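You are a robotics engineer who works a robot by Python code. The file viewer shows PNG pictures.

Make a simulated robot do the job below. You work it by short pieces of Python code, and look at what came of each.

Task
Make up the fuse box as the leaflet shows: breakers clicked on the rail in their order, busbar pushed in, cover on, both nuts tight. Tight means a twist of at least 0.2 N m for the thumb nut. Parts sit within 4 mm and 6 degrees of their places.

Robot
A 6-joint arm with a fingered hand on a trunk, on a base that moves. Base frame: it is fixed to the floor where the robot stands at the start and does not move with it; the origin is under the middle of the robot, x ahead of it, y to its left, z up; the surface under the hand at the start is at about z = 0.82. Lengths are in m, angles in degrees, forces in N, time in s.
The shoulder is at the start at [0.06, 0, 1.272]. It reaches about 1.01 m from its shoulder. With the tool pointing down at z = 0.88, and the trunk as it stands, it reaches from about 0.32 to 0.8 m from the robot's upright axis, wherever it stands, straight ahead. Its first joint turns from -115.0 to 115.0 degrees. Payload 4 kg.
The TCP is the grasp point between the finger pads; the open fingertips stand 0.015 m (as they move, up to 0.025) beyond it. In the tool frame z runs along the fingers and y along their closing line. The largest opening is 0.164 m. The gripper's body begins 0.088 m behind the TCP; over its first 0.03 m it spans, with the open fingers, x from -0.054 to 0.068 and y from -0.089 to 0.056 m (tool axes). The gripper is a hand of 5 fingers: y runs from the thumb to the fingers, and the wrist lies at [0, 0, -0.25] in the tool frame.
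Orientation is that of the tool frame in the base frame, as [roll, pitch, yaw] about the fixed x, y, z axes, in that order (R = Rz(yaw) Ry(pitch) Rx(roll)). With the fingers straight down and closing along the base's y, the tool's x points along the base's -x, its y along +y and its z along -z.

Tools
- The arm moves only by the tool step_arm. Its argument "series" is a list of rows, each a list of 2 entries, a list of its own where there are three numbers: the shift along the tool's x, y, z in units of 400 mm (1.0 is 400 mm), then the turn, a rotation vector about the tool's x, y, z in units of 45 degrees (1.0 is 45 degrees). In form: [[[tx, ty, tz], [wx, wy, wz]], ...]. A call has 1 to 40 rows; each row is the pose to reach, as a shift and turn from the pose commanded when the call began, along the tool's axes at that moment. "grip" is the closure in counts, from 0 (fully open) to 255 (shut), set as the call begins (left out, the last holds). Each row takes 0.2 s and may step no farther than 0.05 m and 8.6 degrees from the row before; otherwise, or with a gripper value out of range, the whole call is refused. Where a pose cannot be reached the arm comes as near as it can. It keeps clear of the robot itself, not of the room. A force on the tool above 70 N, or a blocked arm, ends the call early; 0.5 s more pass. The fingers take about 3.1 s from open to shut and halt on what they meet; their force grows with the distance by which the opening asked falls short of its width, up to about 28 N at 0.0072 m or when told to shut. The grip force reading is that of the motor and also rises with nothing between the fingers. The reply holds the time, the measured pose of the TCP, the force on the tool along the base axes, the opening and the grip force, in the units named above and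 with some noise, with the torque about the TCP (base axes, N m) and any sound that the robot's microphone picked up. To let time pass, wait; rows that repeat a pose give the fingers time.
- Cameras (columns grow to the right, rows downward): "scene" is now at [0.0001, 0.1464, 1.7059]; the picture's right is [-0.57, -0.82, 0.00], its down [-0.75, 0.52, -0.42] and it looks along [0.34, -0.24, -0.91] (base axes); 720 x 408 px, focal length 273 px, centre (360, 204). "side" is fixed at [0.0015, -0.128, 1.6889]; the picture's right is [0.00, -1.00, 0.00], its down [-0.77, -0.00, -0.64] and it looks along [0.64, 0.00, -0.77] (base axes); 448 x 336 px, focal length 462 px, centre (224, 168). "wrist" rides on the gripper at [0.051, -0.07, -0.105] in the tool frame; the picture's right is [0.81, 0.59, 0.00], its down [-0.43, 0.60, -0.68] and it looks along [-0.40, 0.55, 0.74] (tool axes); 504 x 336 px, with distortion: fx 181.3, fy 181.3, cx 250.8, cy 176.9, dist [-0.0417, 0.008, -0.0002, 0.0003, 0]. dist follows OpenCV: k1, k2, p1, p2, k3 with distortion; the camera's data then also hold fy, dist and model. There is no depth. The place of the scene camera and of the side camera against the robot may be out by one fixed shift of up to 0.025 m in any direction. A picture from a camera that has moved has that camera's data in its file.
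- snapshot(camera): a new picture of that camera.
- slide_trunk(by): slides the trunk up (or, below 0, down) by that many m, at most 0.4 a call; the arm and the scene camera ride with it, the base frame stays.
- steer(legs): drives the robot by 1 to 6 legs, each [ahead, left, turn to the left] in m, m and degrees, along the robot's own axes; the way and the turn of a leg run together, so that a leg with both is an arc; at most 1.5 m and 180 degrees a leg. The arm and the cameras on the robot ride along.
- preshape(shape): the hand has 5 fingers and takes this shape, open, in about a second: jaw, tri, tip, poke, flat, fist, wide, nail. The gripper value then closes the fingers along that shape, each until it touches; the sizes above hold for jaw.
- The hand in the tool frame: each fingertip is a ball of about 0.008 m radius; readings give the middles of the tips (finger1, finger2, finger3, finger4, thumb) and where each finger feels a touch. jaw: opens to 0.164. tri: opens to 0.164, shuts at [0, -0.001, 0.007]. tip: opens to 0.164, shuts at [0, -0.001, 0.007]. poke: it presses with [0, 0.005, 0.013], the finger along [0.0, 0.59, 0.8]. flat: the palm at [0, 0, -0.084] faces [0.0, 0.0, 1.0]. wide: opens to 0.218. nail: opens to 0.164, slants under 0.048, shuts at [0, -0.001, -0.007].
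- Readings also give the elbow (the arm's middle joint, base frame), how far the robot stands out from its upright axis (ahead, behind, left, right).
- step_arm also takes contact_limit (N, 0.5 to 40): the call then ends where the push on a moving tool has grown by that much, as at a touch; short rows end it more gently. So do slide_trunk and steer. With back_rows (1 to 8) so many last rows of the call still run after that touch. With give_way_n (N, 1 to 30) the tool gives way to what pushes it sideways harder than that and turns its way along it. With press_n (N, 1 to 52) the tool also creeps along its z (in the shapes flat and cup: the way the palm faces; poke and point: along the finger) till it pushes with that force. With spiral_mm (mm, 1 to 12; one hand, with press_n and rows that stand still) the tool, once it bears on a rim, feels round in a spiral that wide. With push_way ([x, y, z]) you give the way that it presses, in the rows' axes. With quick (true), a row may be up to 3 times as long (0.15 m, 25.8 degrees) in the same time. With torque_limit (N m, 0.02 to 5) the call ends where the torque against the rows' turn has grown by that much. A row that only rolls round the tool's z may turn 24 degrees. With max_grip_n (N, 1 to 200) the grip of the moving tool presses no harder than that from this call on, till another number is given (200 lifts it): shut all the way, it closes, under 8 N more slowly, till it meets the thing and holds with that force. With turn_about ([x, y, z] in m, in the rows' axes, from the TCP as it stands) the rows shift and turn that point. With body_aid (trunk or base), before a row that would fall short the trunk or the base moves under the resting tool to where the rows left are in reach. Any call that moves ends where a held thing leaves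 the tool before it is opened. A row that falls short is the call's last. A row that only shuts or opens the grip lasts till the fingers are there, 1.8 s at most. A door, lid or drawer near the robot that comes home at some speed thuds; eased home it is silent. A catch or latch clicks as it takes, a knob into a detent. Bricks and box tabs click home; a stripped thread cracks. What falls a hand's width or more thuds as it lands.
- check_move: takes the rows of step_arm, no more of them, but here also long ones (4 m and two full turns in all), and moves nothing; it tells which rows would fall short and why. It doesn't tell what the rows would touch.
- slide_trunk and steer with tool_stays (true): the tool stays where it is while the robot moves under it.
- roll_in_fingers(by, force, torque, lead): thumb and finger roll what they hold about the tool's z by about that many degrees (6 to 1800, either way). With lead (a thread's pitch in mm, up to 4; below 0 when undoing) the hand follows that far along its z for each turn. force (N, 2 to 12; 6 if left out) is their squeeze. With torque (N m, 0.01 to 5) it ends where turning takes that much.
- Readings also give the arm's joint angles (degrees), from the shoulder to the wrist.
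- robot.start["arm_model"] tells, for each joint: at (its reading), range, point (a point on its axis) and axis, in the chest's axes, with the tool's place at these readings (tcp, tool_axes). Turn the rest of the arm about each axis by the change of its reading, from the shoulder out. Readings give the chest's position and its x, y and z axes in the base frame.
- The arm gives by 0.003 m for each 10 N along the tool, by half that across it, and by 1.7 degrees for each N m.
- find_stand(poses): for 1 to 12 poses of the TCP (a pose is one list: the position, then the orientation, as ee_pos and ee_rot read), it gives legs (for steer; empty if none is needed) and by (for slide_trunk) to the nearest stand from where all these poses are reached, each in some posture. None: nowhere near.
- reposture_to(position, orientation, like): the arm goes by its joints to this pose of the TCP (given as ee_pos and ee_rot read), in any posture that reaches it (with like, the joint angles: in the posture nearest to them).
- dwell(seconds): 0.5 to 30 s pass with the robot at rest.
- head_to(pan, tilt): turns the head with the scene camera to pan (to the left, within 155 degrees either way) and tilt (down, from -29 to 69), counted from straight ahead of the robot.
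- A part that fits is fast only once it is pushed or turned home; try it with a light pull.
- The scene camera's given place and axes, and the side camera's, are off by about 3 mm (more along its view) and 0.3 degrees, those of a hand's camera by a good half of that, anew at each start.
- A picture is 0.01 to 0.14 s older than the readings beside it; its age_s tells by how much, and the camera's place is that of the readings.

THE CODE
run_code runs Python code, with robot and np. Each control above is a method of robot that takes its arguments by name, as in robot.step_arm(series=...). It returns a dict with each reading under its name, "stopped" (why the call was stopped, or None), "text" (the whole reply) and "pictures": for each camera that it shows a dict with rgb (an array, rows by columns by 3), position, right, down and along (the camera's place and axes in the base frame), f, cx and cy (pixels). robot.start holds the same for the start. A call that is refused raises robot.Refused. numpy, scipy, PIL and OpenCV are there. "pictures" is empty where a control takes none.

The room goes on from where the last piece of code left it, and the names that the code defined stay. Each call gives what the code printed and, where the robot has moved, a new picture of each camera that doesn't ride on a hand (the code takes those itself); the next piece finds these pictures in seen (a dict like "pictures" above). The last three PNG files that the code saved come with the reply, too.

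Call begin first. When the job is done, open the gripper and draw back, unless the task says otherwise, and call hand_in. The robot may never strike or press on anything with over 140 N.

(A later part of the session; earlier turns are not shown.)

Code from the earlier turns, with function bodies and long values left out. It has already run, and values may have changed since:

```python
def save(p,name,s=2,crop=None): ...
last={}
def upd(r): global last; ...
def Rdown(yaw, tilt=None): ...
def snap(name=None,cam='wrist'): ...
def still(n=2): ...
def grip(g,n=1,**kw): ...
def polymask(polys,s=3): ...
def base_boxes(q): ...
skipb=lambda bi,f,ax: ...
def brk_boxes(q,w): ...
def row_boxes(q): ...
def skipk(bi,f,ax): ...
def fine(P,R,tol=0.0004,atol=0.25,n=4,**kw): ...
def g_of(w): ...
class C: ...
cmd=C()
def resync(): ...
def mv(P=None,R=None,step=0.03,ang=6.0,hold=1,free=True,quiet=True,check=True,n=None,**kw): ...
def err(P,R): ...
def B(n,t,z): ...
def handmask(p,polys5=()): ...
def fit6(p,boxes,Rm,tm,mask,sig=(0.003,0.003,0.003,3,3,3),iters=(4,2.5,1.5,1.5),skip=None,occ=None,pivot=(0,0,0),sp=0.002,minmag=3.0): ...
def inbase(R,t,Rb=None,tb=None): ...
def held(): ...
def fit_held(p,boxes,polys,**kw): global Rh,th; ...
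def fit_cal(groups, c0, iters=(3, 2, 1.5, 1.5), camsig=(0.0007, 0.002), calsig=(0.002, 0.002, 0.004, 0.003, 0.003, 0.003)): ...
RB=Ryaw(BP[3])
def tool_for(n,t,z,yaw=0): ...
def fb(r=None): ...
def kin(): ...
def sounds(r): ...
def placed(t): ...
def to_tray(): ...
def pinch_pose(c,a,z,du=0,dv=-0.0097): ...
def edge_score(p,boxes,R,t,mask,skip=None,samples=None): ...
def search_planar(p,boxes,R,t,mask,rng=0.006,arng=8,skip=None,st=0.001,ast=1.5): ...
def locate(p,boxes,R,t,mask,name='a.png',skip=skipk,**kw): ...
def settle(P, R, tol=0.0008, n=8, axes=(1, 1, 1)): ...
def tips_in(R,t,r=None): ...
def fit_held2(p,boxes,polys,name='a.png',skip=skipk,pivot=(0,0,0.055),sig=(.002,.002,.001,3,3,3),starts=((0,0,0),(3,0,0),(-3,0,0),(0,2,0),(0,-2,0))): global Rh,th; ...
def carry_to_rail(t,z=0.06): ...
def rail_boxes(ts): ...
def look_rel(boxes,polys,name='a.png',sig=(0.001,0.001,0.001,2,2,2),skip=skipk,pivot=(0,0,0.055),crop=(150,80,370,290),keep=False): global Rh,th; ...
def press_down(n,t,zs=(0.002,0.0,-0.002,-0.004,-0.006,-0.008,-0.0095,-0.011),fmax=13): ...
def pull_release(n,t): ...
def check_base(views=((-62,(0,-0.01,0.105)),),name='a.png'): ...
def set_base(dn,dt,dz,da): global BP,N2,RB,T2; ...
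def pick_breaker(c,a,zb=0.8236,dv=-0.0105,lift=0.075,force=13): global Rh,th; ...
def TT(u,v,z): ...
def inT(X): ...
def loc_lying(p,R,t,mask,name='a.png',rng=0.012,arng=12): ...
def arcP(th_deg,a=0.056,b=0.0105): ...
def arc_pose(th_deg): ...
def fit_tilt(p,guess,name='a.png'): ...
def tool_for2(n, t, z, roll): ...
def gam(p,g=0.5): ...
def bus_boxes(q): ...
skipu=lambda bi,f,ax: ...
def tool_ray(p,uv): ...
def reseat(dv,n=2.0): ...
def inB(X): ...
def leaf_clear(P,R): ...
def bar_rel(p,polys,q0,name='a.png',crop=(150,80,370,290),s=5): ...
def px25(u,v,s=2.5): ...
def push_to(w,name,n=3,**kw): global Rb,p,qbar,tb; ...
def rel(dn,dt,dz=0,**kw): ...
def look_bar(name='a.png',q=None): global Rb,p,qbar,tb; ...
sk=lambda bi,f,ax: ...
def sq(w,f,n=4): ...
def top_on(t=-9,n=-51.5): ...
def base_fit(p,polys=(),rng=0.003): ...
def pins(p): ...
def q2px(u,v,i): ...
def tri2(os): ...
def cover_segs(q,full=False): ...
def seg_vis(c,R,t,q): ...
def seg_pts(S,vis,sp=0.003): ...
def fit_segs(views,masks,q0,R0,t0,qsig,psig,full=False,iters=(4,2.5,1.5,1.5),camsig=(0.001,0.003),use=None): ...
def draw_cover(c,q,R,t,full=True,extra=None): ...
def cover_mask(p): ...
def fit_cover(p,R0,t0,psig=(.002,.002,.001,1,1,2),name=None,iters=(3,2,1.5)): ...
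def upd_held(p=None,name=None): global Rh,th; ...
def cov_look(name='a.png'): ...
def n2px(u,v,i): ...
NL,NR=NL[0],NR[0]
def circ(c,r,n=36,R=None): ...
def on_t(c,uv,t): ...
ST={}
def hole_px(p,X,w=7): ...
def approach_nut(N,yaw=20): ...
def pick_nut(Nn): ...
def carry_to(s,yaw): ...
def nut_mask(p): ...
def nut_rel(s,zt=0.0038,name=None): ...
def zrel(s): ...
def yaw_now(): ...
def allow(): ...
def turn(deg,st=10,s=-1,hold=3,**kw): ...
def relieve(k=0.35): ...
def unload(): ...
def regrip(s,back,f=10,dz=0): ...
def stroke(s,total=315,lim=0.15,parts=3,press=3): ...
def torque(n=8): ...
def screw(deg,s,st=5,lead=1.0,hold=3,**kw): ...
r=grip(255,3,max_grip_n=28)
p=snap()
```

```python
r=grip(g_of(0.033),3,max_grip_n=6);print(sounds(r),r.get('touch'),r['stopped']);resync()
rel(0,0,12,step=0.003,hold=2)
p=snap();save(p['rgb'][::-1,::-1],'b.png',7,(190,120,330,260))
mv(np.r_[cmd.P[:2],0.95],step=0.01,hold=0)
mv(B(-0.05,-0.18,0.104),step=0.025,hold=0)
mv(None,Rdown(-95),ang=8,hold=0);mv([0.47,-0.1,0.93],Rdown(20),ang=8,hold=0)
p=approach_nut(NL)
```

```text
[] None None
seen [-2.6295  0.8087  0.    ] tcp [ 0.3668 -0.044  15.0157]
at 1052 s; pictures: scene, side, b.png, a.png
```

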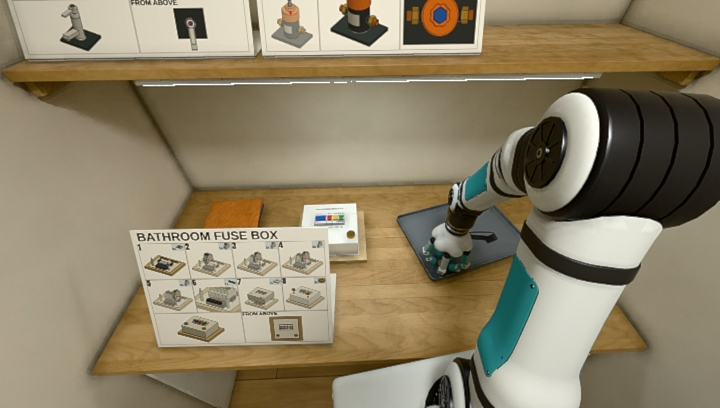

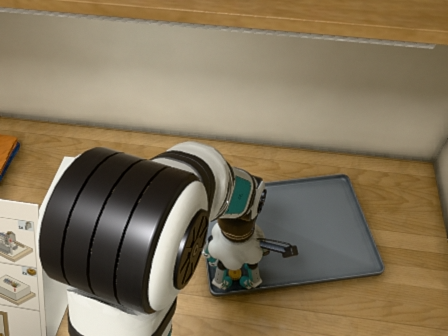

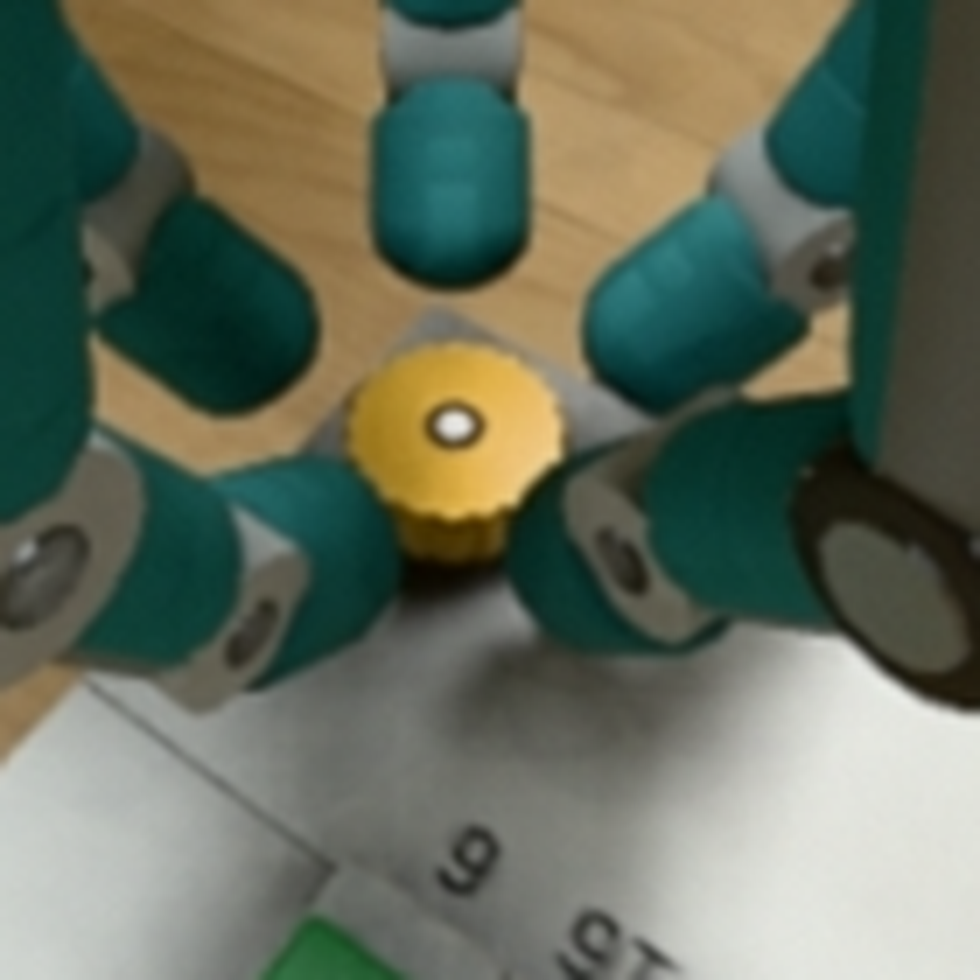

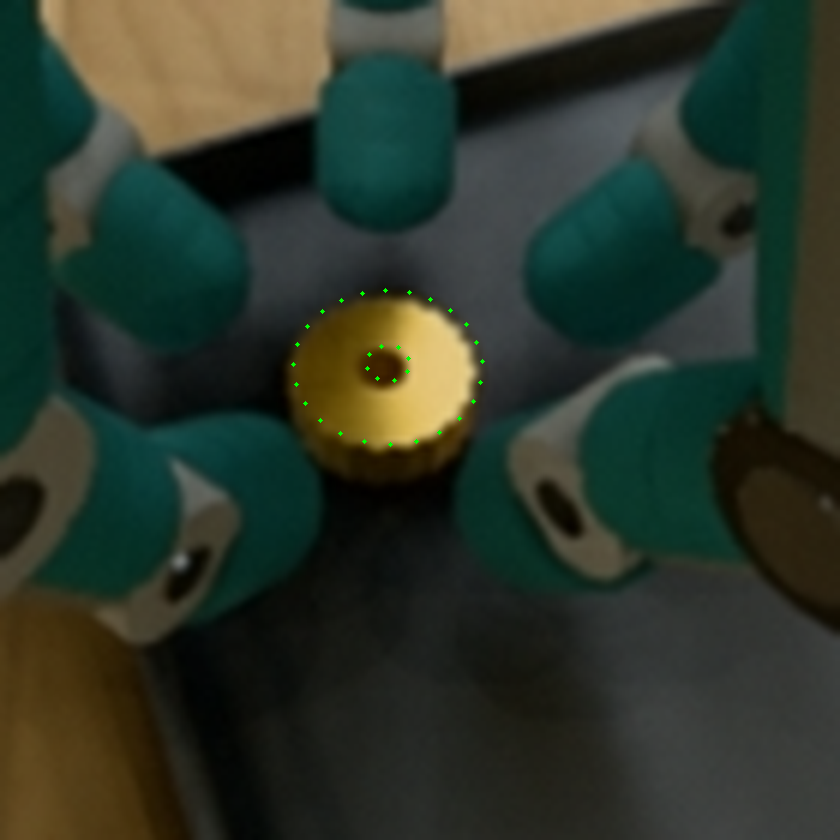

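```python
p=pick_nut(NL)
save(p['rgb'][::-1,::-1],'b.png',6,(190,120,330,260))
if last.get('touch') and sum(t is not None for t in last['touch'])>=4:
    p=carry_to(1,25);print(allow())
    print([leaf_clear(np.r_[ST[1][:2],ST[1][2]+0.012],Rdown(y)) for y in range(90,-240,-30)])
```

```text
[0.4, -0.1, -0.5] None [ 0.4282 -0.1319  0.8421] 0.034
0.023 4.3 [0.3, 0.2, -0.3]
[[0.0176, -0.0064, 0.0066], [0.0104, 0.0149, 0.0059], [-0.0119, 0.0145, 0.0052], [-0.0175, -0.006, 0.0063], [0.0008, -0.0182, 0.0064]]
[[0.012, -0.0023, 0.0056], [0.0071, 0.0111, 0.0065], [-0.008, 0.0101, 0.006], [-0.0128, -0.0039, 0.0058], [0.0002, -0.0107, 0.0061]]
hole px [250.1997 164.2026] in tool [-0.7763 -0.2377  5.218 ]
0.0231 6.9
[[0.012, -0.004, 0.0062], [0.007, 0.0096, 0.0063], [-0.0078, 0.0106, 0.006], [-0.0119, -0.0035, 0.0059], [0.0001, -0.0125, 0.0064]]
44.7 0.077
[[0.0111, -0.0036, 0.0062], [0.0073, 0.0091, 0.0061], [-0.0073, 0.0099, 0.0055], [-0.0117, -0.0038, 0.0059], [0.0001, -0.012, 0.0067]] 0.0232
 [260.0, -80.0]
[np.float64(51.0), np.float64(51.0), np.float64(51.0), np.float64(48.3), np.float64(17.1), np.float64(4.8), np.float64(14.6), np.float64(43.9), np.float64(51.0), np.float64(51.0), np.float64(51.0)]
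at 1067 s; pictures: scene, side, b.png, a.png
```

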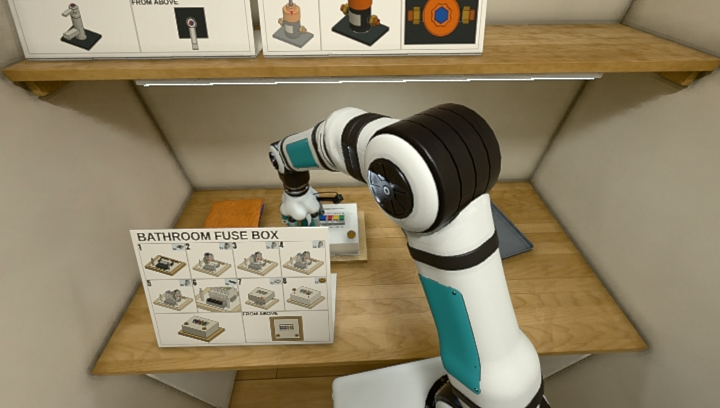

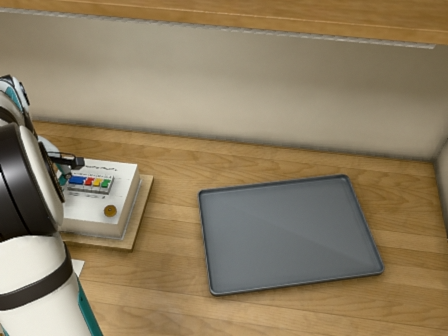

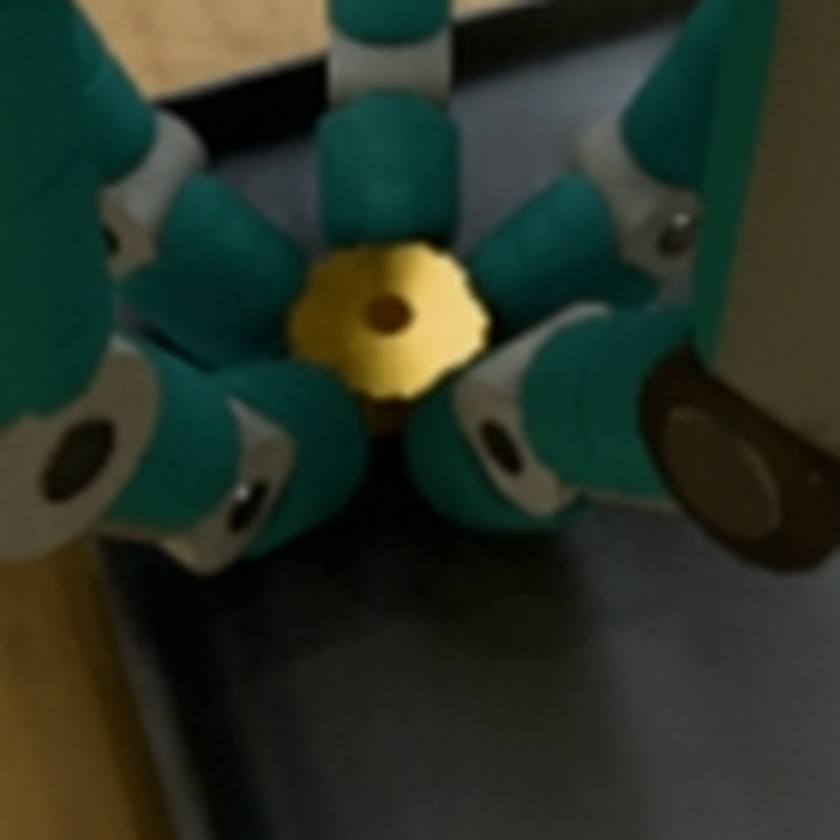

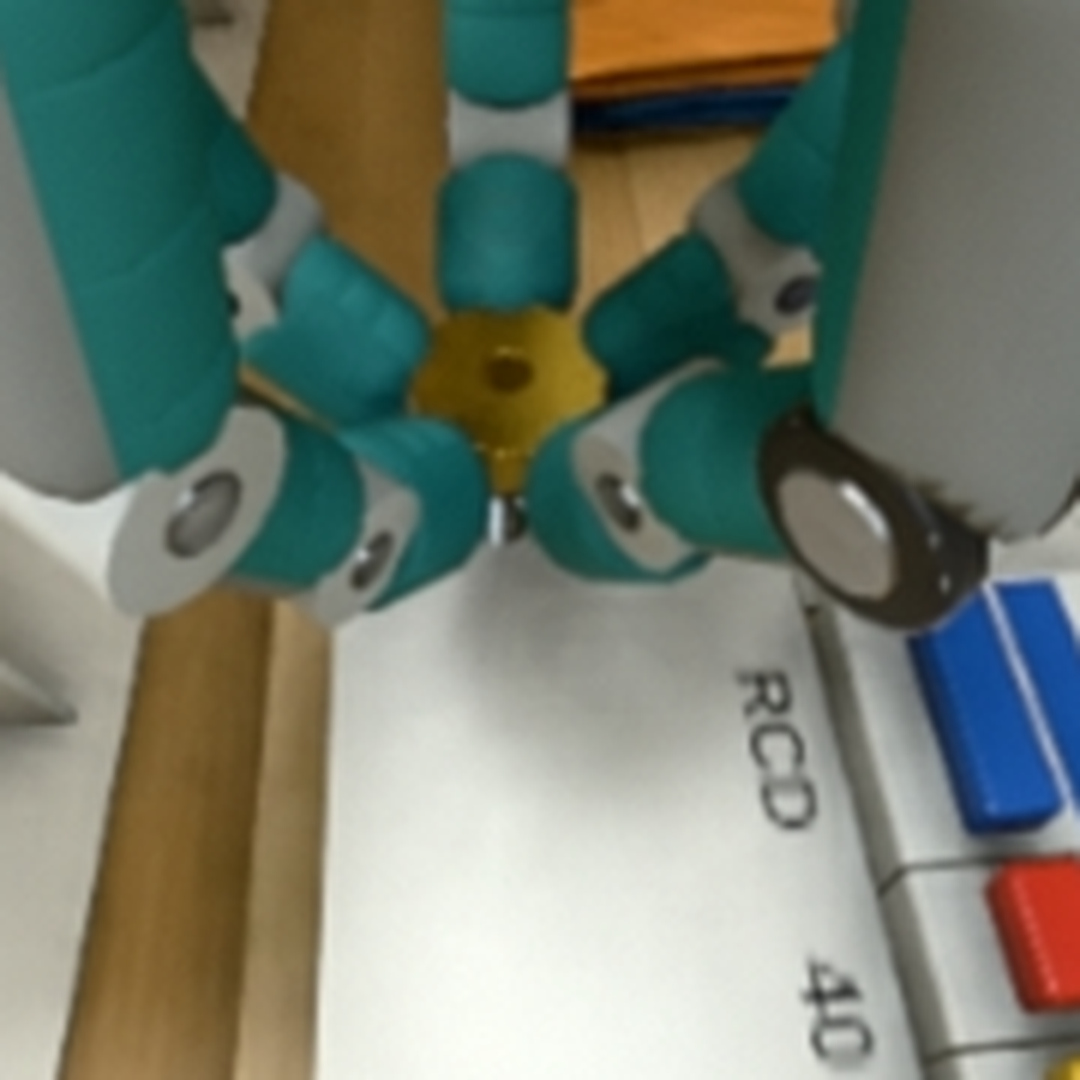

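```python
Xs=ST[1]+RB.apply([-0.0005,0,0])
mv(np.r_[Xs[:2],Xs[2]+0.031],Rdown(95),hold=3)
p=snap();save(p['rgb'][::-1,::-1],'b.png',6,(170,110,350,290))
r=mv(np.r_[Xs[:2],Xs[2]+0.020],step=0.003,hold=2,contact_limit=3);print(zrel(1),fb(r))
r=mv(np.r_[Xs[:2],Xs[2]+0.009],step=0.0007,hold=2,contact_limit=3,free=False);print(zrel(1),fb(r),sounds(r))
r=upd(robot.step_arm(series=still(6),press_n=3));resync();print(zrel(1),fb(r),r['ft_torque'],sounds(r),r['touch'])
p=snap();save(p['rgb'][::-1,::-1],'a.png',7,(190,120,330,260))
```

```text
[-0.1 -0.1 20.1] [ 0.4 -0.1 -0. ]
 ee_pos=[0.5489, 0.2504, 0.9223] ee_rot=[179.9, -0.3, -85.3] ft_force=[-0.8, 1.0, -0.9] ft_torque=[-0.02, -0.02, 0.02] gripper_width=0.0233 finger_force=9.3 STOP:stopped in row 8: the force on the tool changed by as much as was asked; the commanded pose now lies on the row's line, as far along as the tool got
    > touch: [[0.0114, -0.0043, 0.0058], [0.0069, 0.0098, 0.0066], [-0.0075, 0.0088, 0.0057], [-0.0127, -0.0037, 0.0062], [-0.0001, -0.0126, 0.0058]]
    > joints allow a turn about the tool's z of: [330.0, -10.0]
    > stopped in row 8: the force on the tool changed by as much as was asked; the commanded pose now lies on the row's line, as far along as the tool got
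[ 1.2  0.8 16. ] [-0.9  0.9 -0.9] []
[-0.6 -1.  12.5] [-1.1  1.2  0.3] [0.01, 0.0, 0.0] [] [[0.012, -0.0042, 0.0062], [0.0075, 0.0105, 0.0061], [-0.0084, 0.0102, 0.0053], [-0.0126, -0.0045, 0.0058], [0.0, -0.0124, 0.0058]]
at 1075 s; pictures: scene, side, b.png, a.png
```

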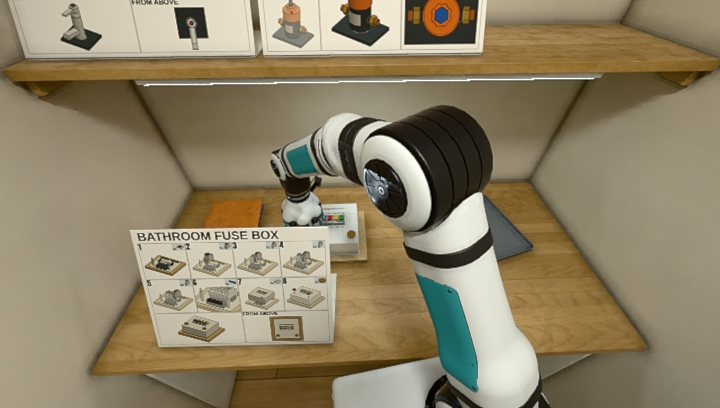

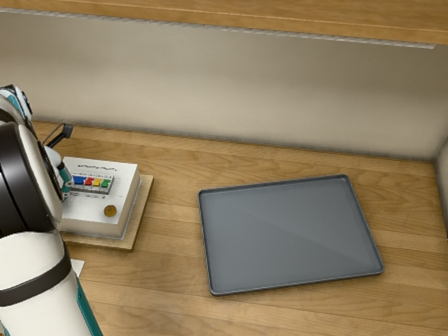

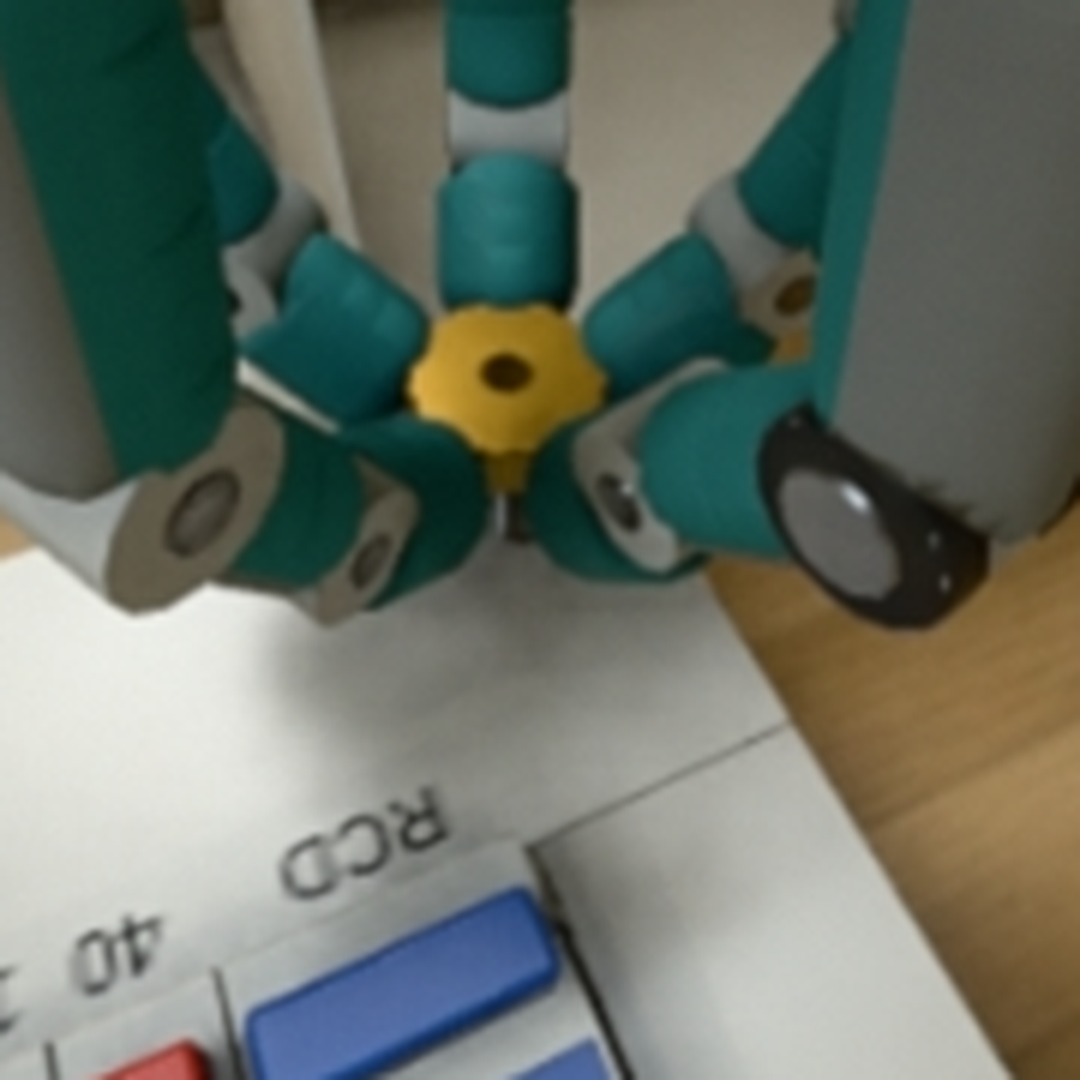

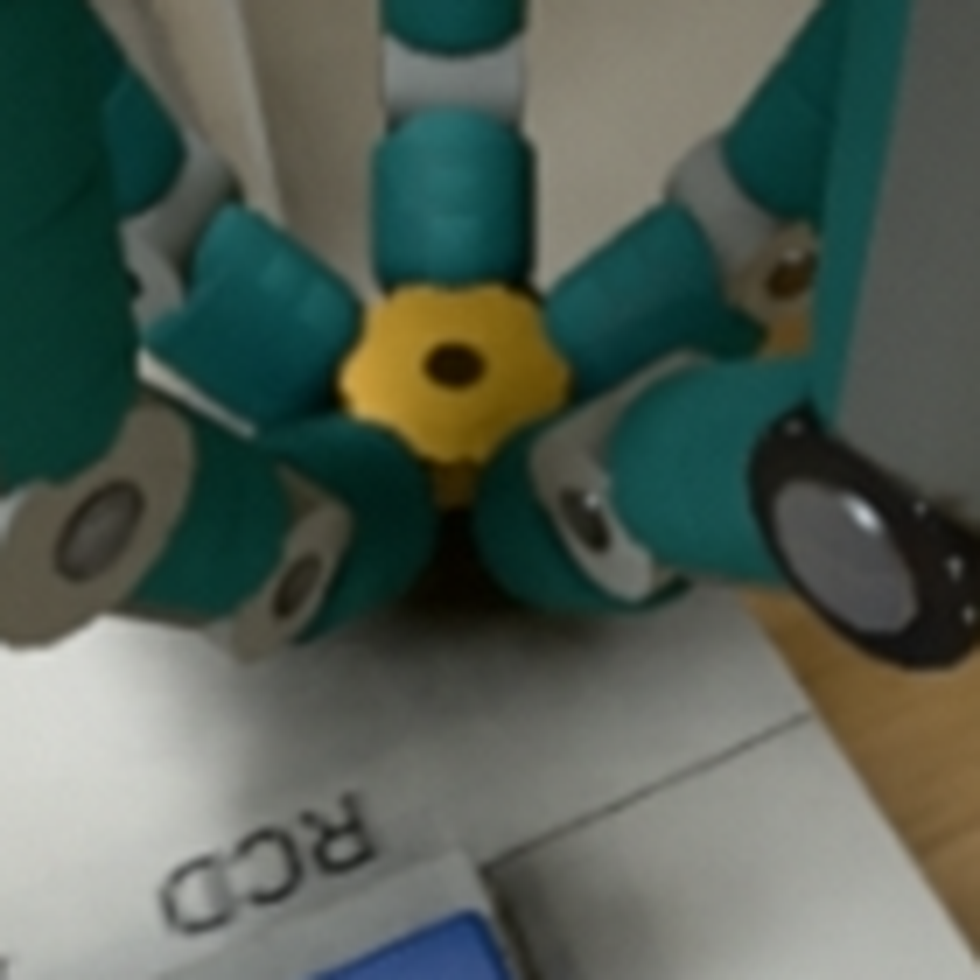

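```python
r=upd(robot.step_arm(series=still(8),press_n=3));resync();print(zrel(1),fb(r),r['ft_torque'],sounds(r))
relieve()
r=turn(100,s=1,press_n=3,torque_limit=0.15)
if not r['stopped']:
    r=turn(55,st=4,s=1,press_n=3,torque_limit=0.12)
    ps=snap(None,'scene');save(ps['rgb'],'b.png',8,(240,150,380,270))
    p=snap();save(p['rgb'][::-1,::-1],'a.png',7,(190,120,330,260))
```

```text
[-0.6 -0.3  9.1] [-1.9  2.8  1. ] [0.02, 0.02, -0.01] []
relieve [-3.   2.9  2.6] -> [-0.4  0.5  2.9]
yaw -5.2  [230.0, -110.0] pos [-1.7 -0.1  8.7] F [0.5 0.4 2.8] T [-0.01, 0.02, 0.0] ff 9.9 [] None
yaw -60.1  [170.0, -170.0] pos [-1.6 -0.   8.6] F [1.4 0.8 2.8] T [0.02, -0.02, 0.02] ff 10.2 [] None
at 1086 s; pictures: scene, side, b.png, a.png
```

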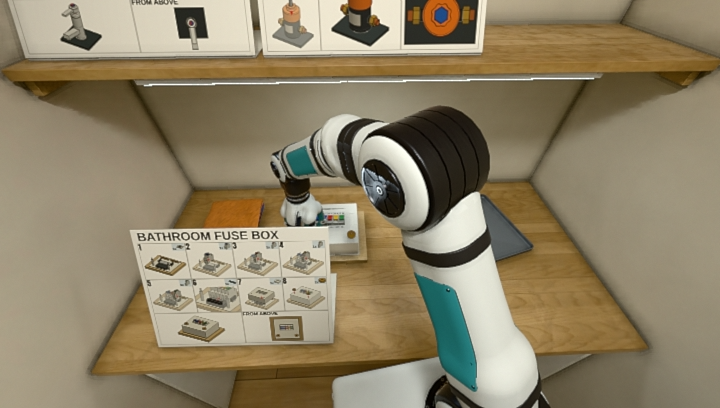

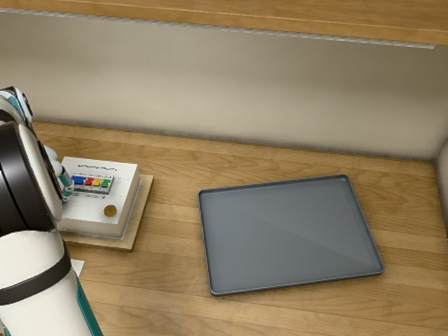

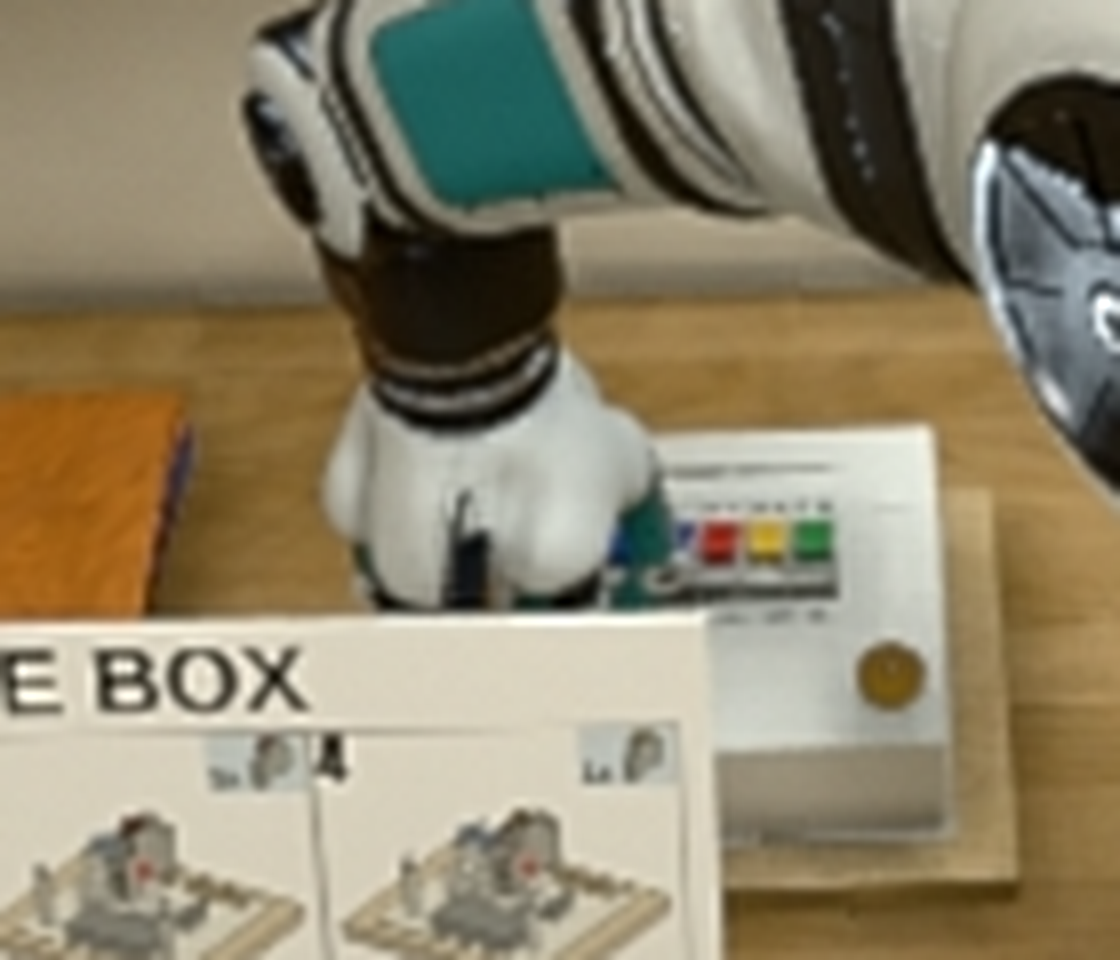

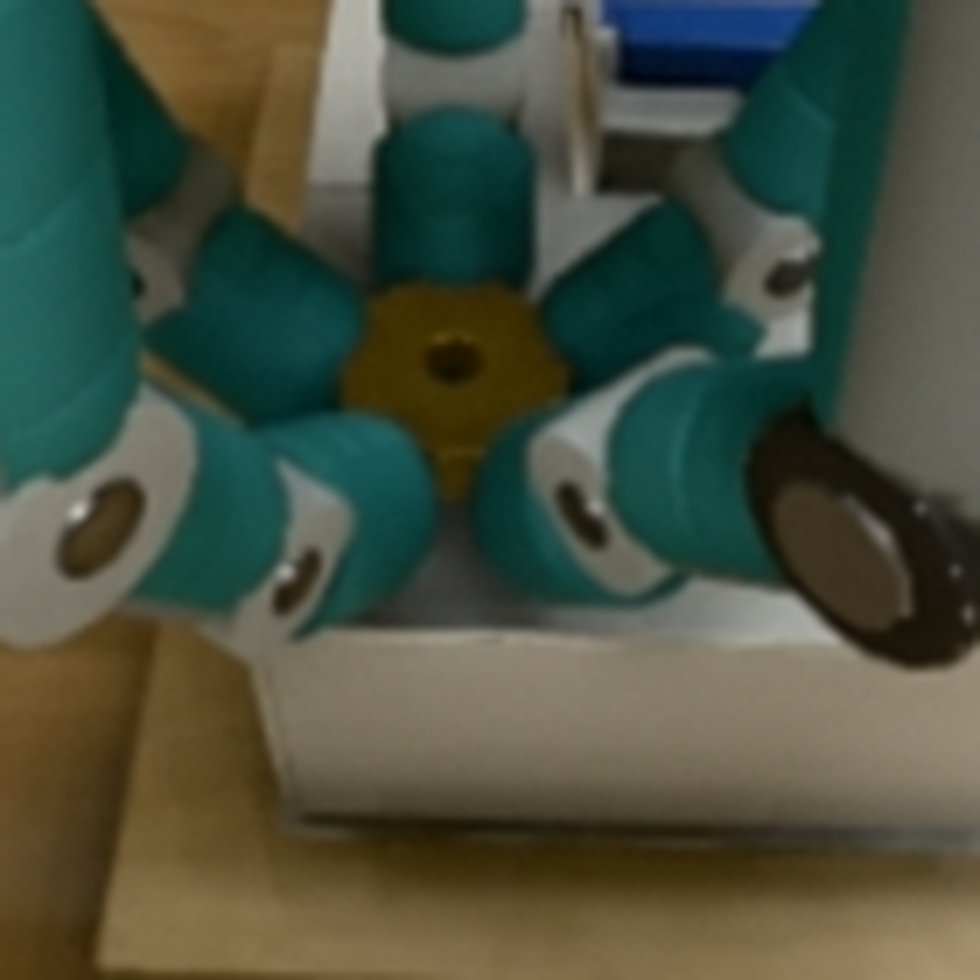

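```python
r=turn(40,st=4,s=1,press_n=3,torque_limit=0.12)
if not r['stopped']: r=turn(120,s=1,press_n=3,torque_limit=0.15)
if not r['stopped']:
    r=rel(0,0,2.5,step=0.0005,hold=4,free=False);print('pull',zrel(1),fb(r))
    r=rel(0,0,-1.6,step=0.0005,hold=4,free=False);print('back',zrel(1),fb(r))
    for k in range(2):
        p=regrip(1,315,f=14,dz=0.5)
        for i in range(3):
            stp,tz,snd=screw(105,1,st=8,lead=1.0,torque_limit=0.15)
            if stp or snd or tz>0.1: break
        if stp or snd or tz>0.1: break
p=snap();save(p['rgb'][::-1,::-1],'a.png',7,(190,120,330,260))
```

```text
yaw -100.0  [130.0, -210.0] pos [-1.7 -0.2  8.4] F [1.4 0.6 2.2] T [0.01, -0.05, 0.04] ff 9.8 [] None
yaw -220.1  [10.0, -330.0] pos [-1.   0.6  7.8] F [ 1.7 -0.1  2.8] T [0.03, 0.01, 0.0] ff 9.3 [] None
pull [-1.3  0.6  8.2] [ 1.2 -0.6 -2.6]
back [-1.1  0.7  8. ] [ 1.6 -0.6 -0.1]
regrip: yaw -265.2 pos [-0.3  1.3  7.9] F [0.1 0.2 0.4] w 0.0188 touch z [6.0, 5.7, 7.0, 7.1, 5.8] hole [249.4 165.1]
yaw -10.0  [220.0, -120.0] pos [-0.3  0.1  7.5] T [-0.005 -0.015  0.035] F [ 0.5 -0.2  0.2] ff 14.3 tz [5.9, 6.5, 6.9, 6.2, 5.7] [] None
yaw -115.5  [120.0, -220.0] pos [-1.2  0.3  7.2] T [ 0.022  0.058 -0.018] F [-3.4  2.   0.2] ff 14.4 tz [5.9, 6.2, 7.1, 6.3, 7.2] [] None
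yaw -219.9  [10.0, -330.0] pos [-0.9  0.7  7.3] T [ 0.03  -0.008 -0.008] F [ 0.6 -0.5  0.2] ff 14.4 tz [6.2, 6.7, 6.7, 6.3, 5.1] [] None
regrip: yaw -265.2 pos [-1.3  0.8  7.5] F [ 0.3 -0.5  0.2] w 0.021 touch z [4.9, 5.7, 6.3, 6.1, 6.6] hole [248.8 164.2]
yaw -9.9  [220.0, -120.0] pos [-1.3  0.7  7.2] T [-0.01   0.02   0.025] F [-0.3 -0.3 -0.2] ff 13.9 tz [5.8, 6.3, 5.8, 6.2, 5.9] [] None
yaw -115.2  [120.0, -220.0] pos [-1.   1.5  7.1] T [-0.008 -0.02  -0.   ] F [ 0.6 -0.6  0. ] ff 14.3 tz [5.3, 5.8, 5.7, 6.0, 5.7] [] None
yaw -220.1  [10.0, -330.0] pos [-0.8  1.6  6.6] T [-0.01   0.01   0.028] F [ 1.  -0.8  0.2] ff 14.3 tz [6.7, 5.6, 6.1, 6.0, 5.9] [] None
at 1143 s; pictures: scene, side, a.png
```

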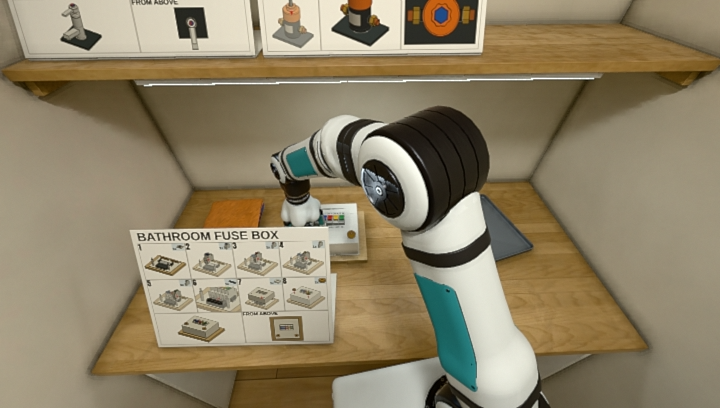

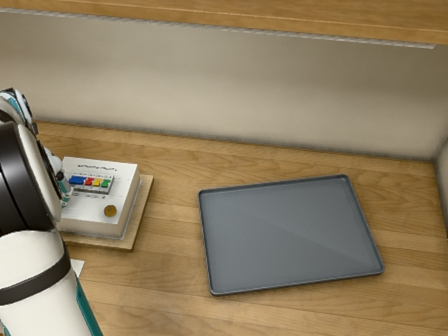

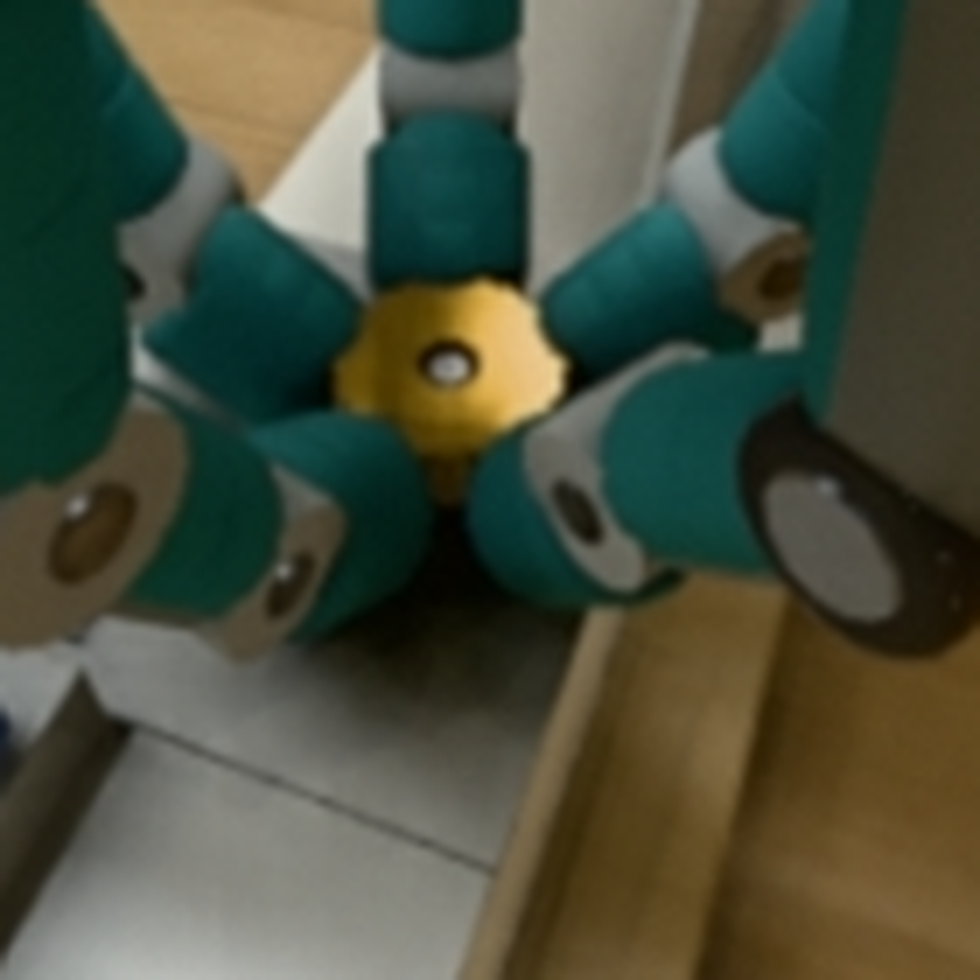

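```python
done=False
for k in range(2):
    p=regrip(1,315,f=20,dz=0.3)
    for i in range(6):
        stp,tz,snd=screw(52,1,st=5,lead=0.8 if k==0 else 0.5,torque_limit=0.18)
        if stp or snd or tz>0.1: done=True;break
    if done: break
p=snap();save(p['rgb'][::-1,::-1],'a.png',7,(190,120,330,260))
```

```text
regrip: yaw -265.1 pos [-1.8  0.4  6.5] F [0.  0.1 0.3] w 0.0202 touch z [5.6, 5.0, 6.2, 5.2, 5.5] hole [248.8 164. ]
yaw 42.9  [270.0, -60.0] pos [-2.   0.1  6.3] T [0.015 0.005 0.042] F [ 0.9 -0.2 -0.2] ff 20.0 tz [6.4, 6.2, 5.9, 6.4, 6.1] [] None
yaw -9.0  [220.0, -120.0] pos [-2.2  0.4  6. ] T [0.002 0.032 0.032] F [-2.8  0.1 -0.2] ff 20.1 tz [6.7, 6.4, 5.8, 5.7, 6.0] [] None
yaw -61.3  [170.0, -170.0] pos [-2.3  0.5  6. ] T [ 0.032 -0.002  0.   ] F [-0.4  3.   0. ] ff 20.1 tz [5.7, 5.3, 5.7, 5.6, 6.2] [] None
yaw -113.6  [120.0, -220.0] pos [-2.   0.6  6. ] T [0.04  0.005 0.04 ] F [ 0.3  3.5 -0. ] ff 19.8 tz [5.7, 5.6, 6.0, 6.0, 6.6] [] None
yaw -165.1  [70.0, -270.0] pos [-1.1  1.3  6.3] T [ 0.015 -0.01   0.028] F [ 1.4  0.  -0. ] ff 20.2 tz [6.3, 6.5, 6.0, 6.8, 6.1] [] None
yaw -217.3  [10.0, -320.0] pos [-0.9  0.9  6.2] T [ 0.012 -0.005  0.005] F [ 0.3 -0.5  0.1] ff 19.9 tz [6.5, 6.2, 5.3, 6.2, 4.7] [] None
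regrip: yaw -262.2 pos [-1.4  0.5  6. ] F [0.2 0.1 0.1] w 0.0199 touch z [6.8, 5.5, 5.9, 6.1, 6.2] hole [248.3 162.9]
yaw 45.7  [280.0, -60.0] pos [-1.5  0.5  6. ] T [0.012 0.    0.038] F [ 0.1  2.8 -0. ] ff 20.2 tz [7.2, 6.4, 6.1, 7.7, 6.4] [] None
yaw -6.1  [230.0, -110.0] pos [-1.3  0.9  6.6] T [-0.025  0.02   0.042] F [-0.4 -0.6  0.1] ff 13.5 tz [6.7, 6.2, 6.2, 7.0, 6.0] [] None
yaw -58.2  [170.0, -160.0] pos [-1.   0.8  6.8] T [0.008 0.01  0.028] F [ 0.8 -1.6  0. ] ff 14.0 tz [6.7, 6.3, 5.6, 6.6, 6.8] [] None
yaw -109.8  [120.0, -220.0] pos [-1.   0.8  6.5] T [ 0.025 -0.008  0.04 ] F [ 1.  -0.5 -0.2] ff 20.1 tz [6.3, 6.6, 5.9, 6.5, 5.9] [] None
yaw -161.9  [70.0, -270.0] pos [-1.   0.7  6.6] T [0.042 0.015 0.182] F [ 1.  -0.9 -0.2] ff 19.7 tz [7.5, 5.9, 5.4, 6.1, 5.8] [] None
at 1207 s; pictures: scene, side, a.png
```

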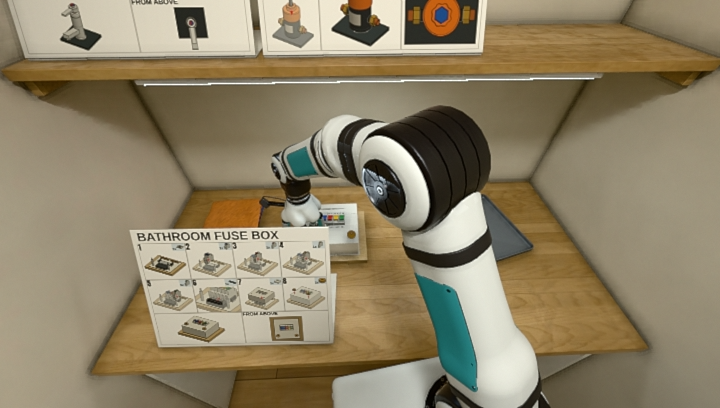

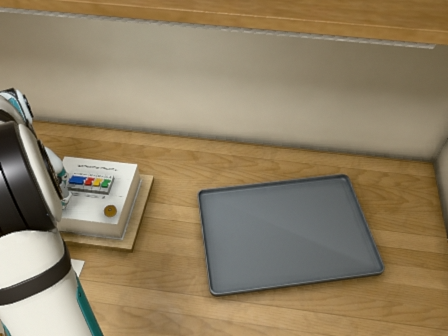

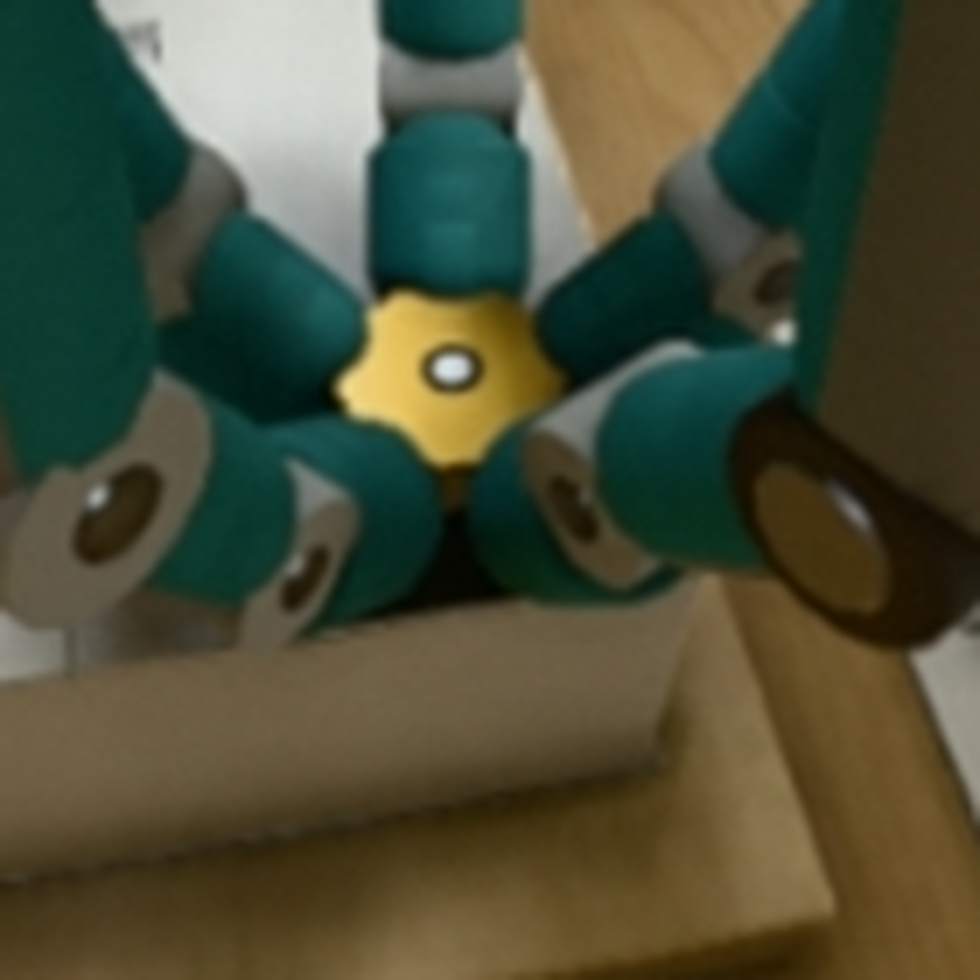

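```python
r=grip(255,3,max_grip_n=28);print(r['finger_force'],torque(4))
for i in range(4):
    stp,tz,snd=screw(12,1,st=2,lead=0.5,hold=2,torque_limit=0.15)
    if snd or tz>0.28: break
print(torque(10),last['touch'])
p=snap();save(p['rgb'][::-1,::-1],'a.png',7,(190,120,330,260))
```

```text
28.0 (array([-0.002,  0.015,  0.188]), np.float64(0.012), array([ 1. , -0.5, -0.1]))
yaw -173.5  [60.0, -280.0] pos [-0.9  0.9  6.4] T [0.028 0.    0.212] F [ 1.4 -1.2 -3.1] ff 27.7 tz [5.0, 4.8, 6.0, 5.5, 5.8] [] None
yaw -185.8  [50.0, -290.0] pos [-0.9  0.9  6.3] T [0.025 0.01  0.265] F [ 0.8 -1.  -0.2] ff 28.1 tz [5.8, 6.4, 6.5, 6.0, 5.4] [] None
yaw -197.6  [30.0, -300.0] pos [-0.8  0.8  6.3] T [-0.008 -0.023  0.28 ] F [ 1.2 -0.5  0. ] ff 28.1 tz [6.1, 5.8, 5.7, 5.3, 6.0] [] None
yaw -209.5  [20.0, -320.0] pos [-0.8  0.8  6.3] T [0.005 0.    0.342] F [-0.  -0.8 -0.4] ff 28.5 tz [5.8, 5.3, 6.8, 5.6, 5.7] [] None
(array([0.003, 0.01 , 0.343]), np.float64(0.005), array([ 0.4, -0.8, -0.2])) [[0.0118, -0.0026, 0.006], [0.0067, 0.0103, 0.0064], [-0.0086, 0.01, 0.006], [-0.012, -0.0045, 0.0069], [-0.0003, -0.0115, 0.0058]]
at 1235 s; pictures: scene, side, a.png
```

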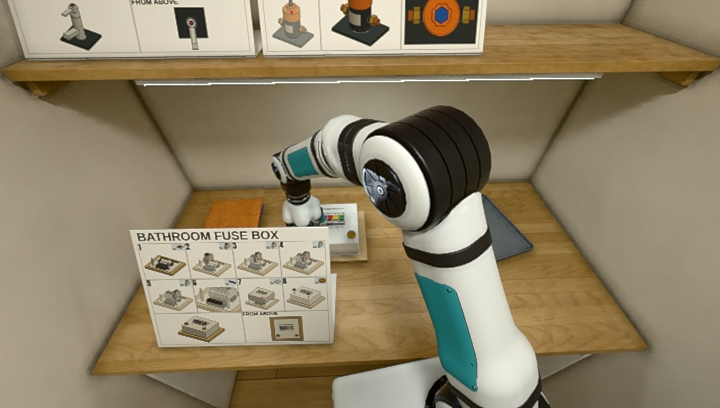

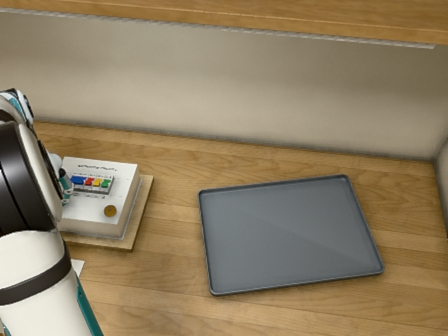

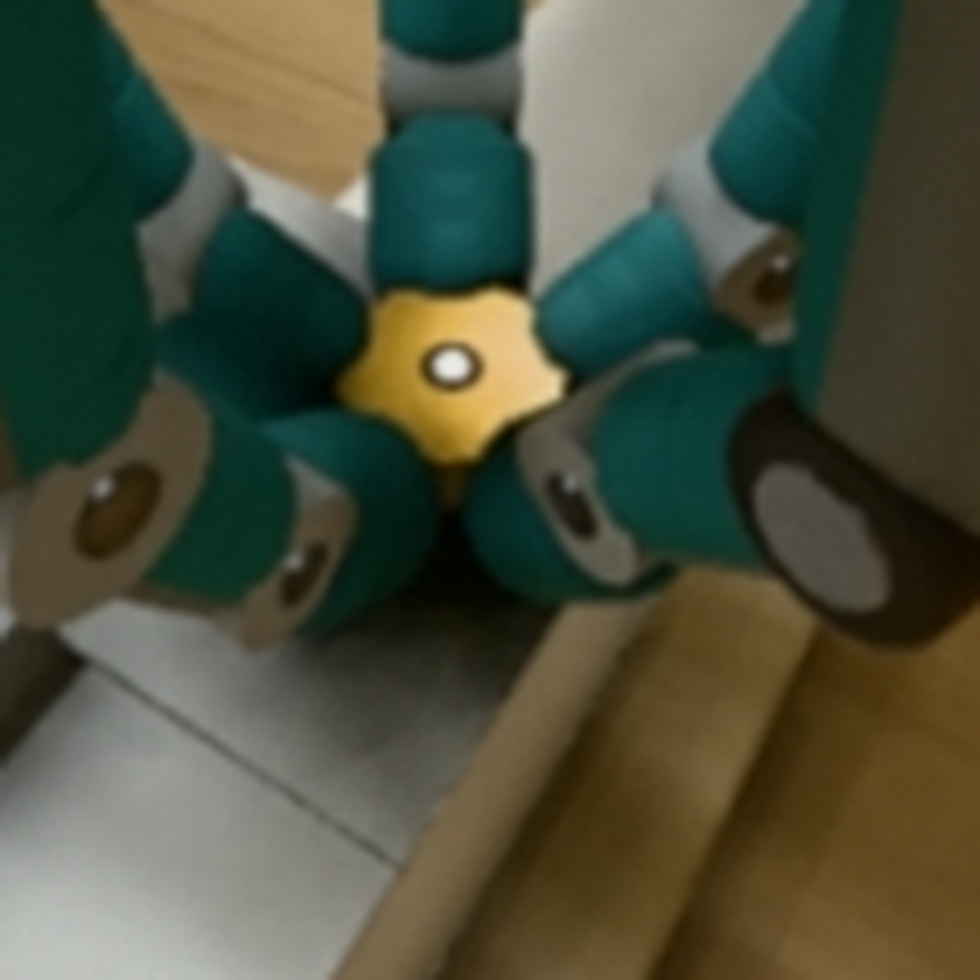

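```python
r=grip(g_of(0.033),3,max_grip_n=6);print(sounds(r),r.get('touch'),r['stopped']);resync()
rel(0,0,14,step=0.003,hold=1)
mv(np.r_[cmd.P[:2],0.945],step=0.01,hold=0)
Xs=ST[-1]+RB.apply([-0.0008,0.0006,0])
mv(np.r_[Xs[:2],0.945],Rdown(-150),step=0.02,hold=0)
mv(np.r_[Xs[:2],Xs[2]+0.018],step=0.008,hold=3)
p=snap();save(p['rgb'][::-1,::-1],'b.png',7,(190,120,330,260))
r=mv(np.r_[Xs[:2],Xs[2]+0.006],step=0.002,hold=3);print(zrel(-1),fb(r),r.get('touch'))
r=grip(g_of(0.010),5,max_grip_n=10);r=grip(255,4,max_grip_n=28);print(r['gripper_width'],r['touch'],torque(4))
for i in range(6):
    stp,tz,snd=screw(3,-1,st=1,lead=0,hold=2,torque_limit=0.2)
    if snd or tz>0.27: break
print(torque(8))
p=snap();save(p['rgb'][::-1,::-1],'a.png',7,(190,120,330,260))
```

```text
[] None None
[-1.6 -0.6  6.3] [ 0.1 -0.2  0.6] [None, [0.0154, 0.0183, 0.0158], None, None, None]
0.022 [[0.0123, -0.0045, 0.0057], [0.0067, 0.0111, 0.007], [-0.0072, 0.01, 0.005], [-0.0117, -0.0023, 0.006], [-0.0021, -0.0122, 0.005]] (array([ 0.008, -0.038, -0.23 ]), np.float64(0.006), array([ 1.1, -0.1, -0.6]))
yaw -153.3  [90.0, -250.0] pos [-1.6  1.   5. ] T [ 0.032 -0.042 -0.11 ] F [ 0.9 -0.9 -0.6] ff 28.5 tz [5.9, 5.5, 5.0, 5.8, 5.0] [] None
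yaw -155.8  [90.0, -250.0] pos [-1.4  1.2  5. ] T [ 0.02  -0.028  0.09 ] F [-2.7 -2.1 -0.4] ff 28.5 tz [5.4, 6.0, 5.5, 5.9, 5.5] [] None
yaw -158.7  [80.0, -250.0] pos [-1.3  1.1  5. ] T [ 0.028 -0.015  0.283] F [-2.3 -0.3 -0. ] ff 27.5 tz [6.5, 6.5, 4.5, 6.7, 4.6] [] None
(array([ 0.042, -0.005,  0.269]), np.float64(0.009), array([-2.6,  0.6, -0.8]))
at 1266 s; pictures: scene, side, b.png, a.png
```

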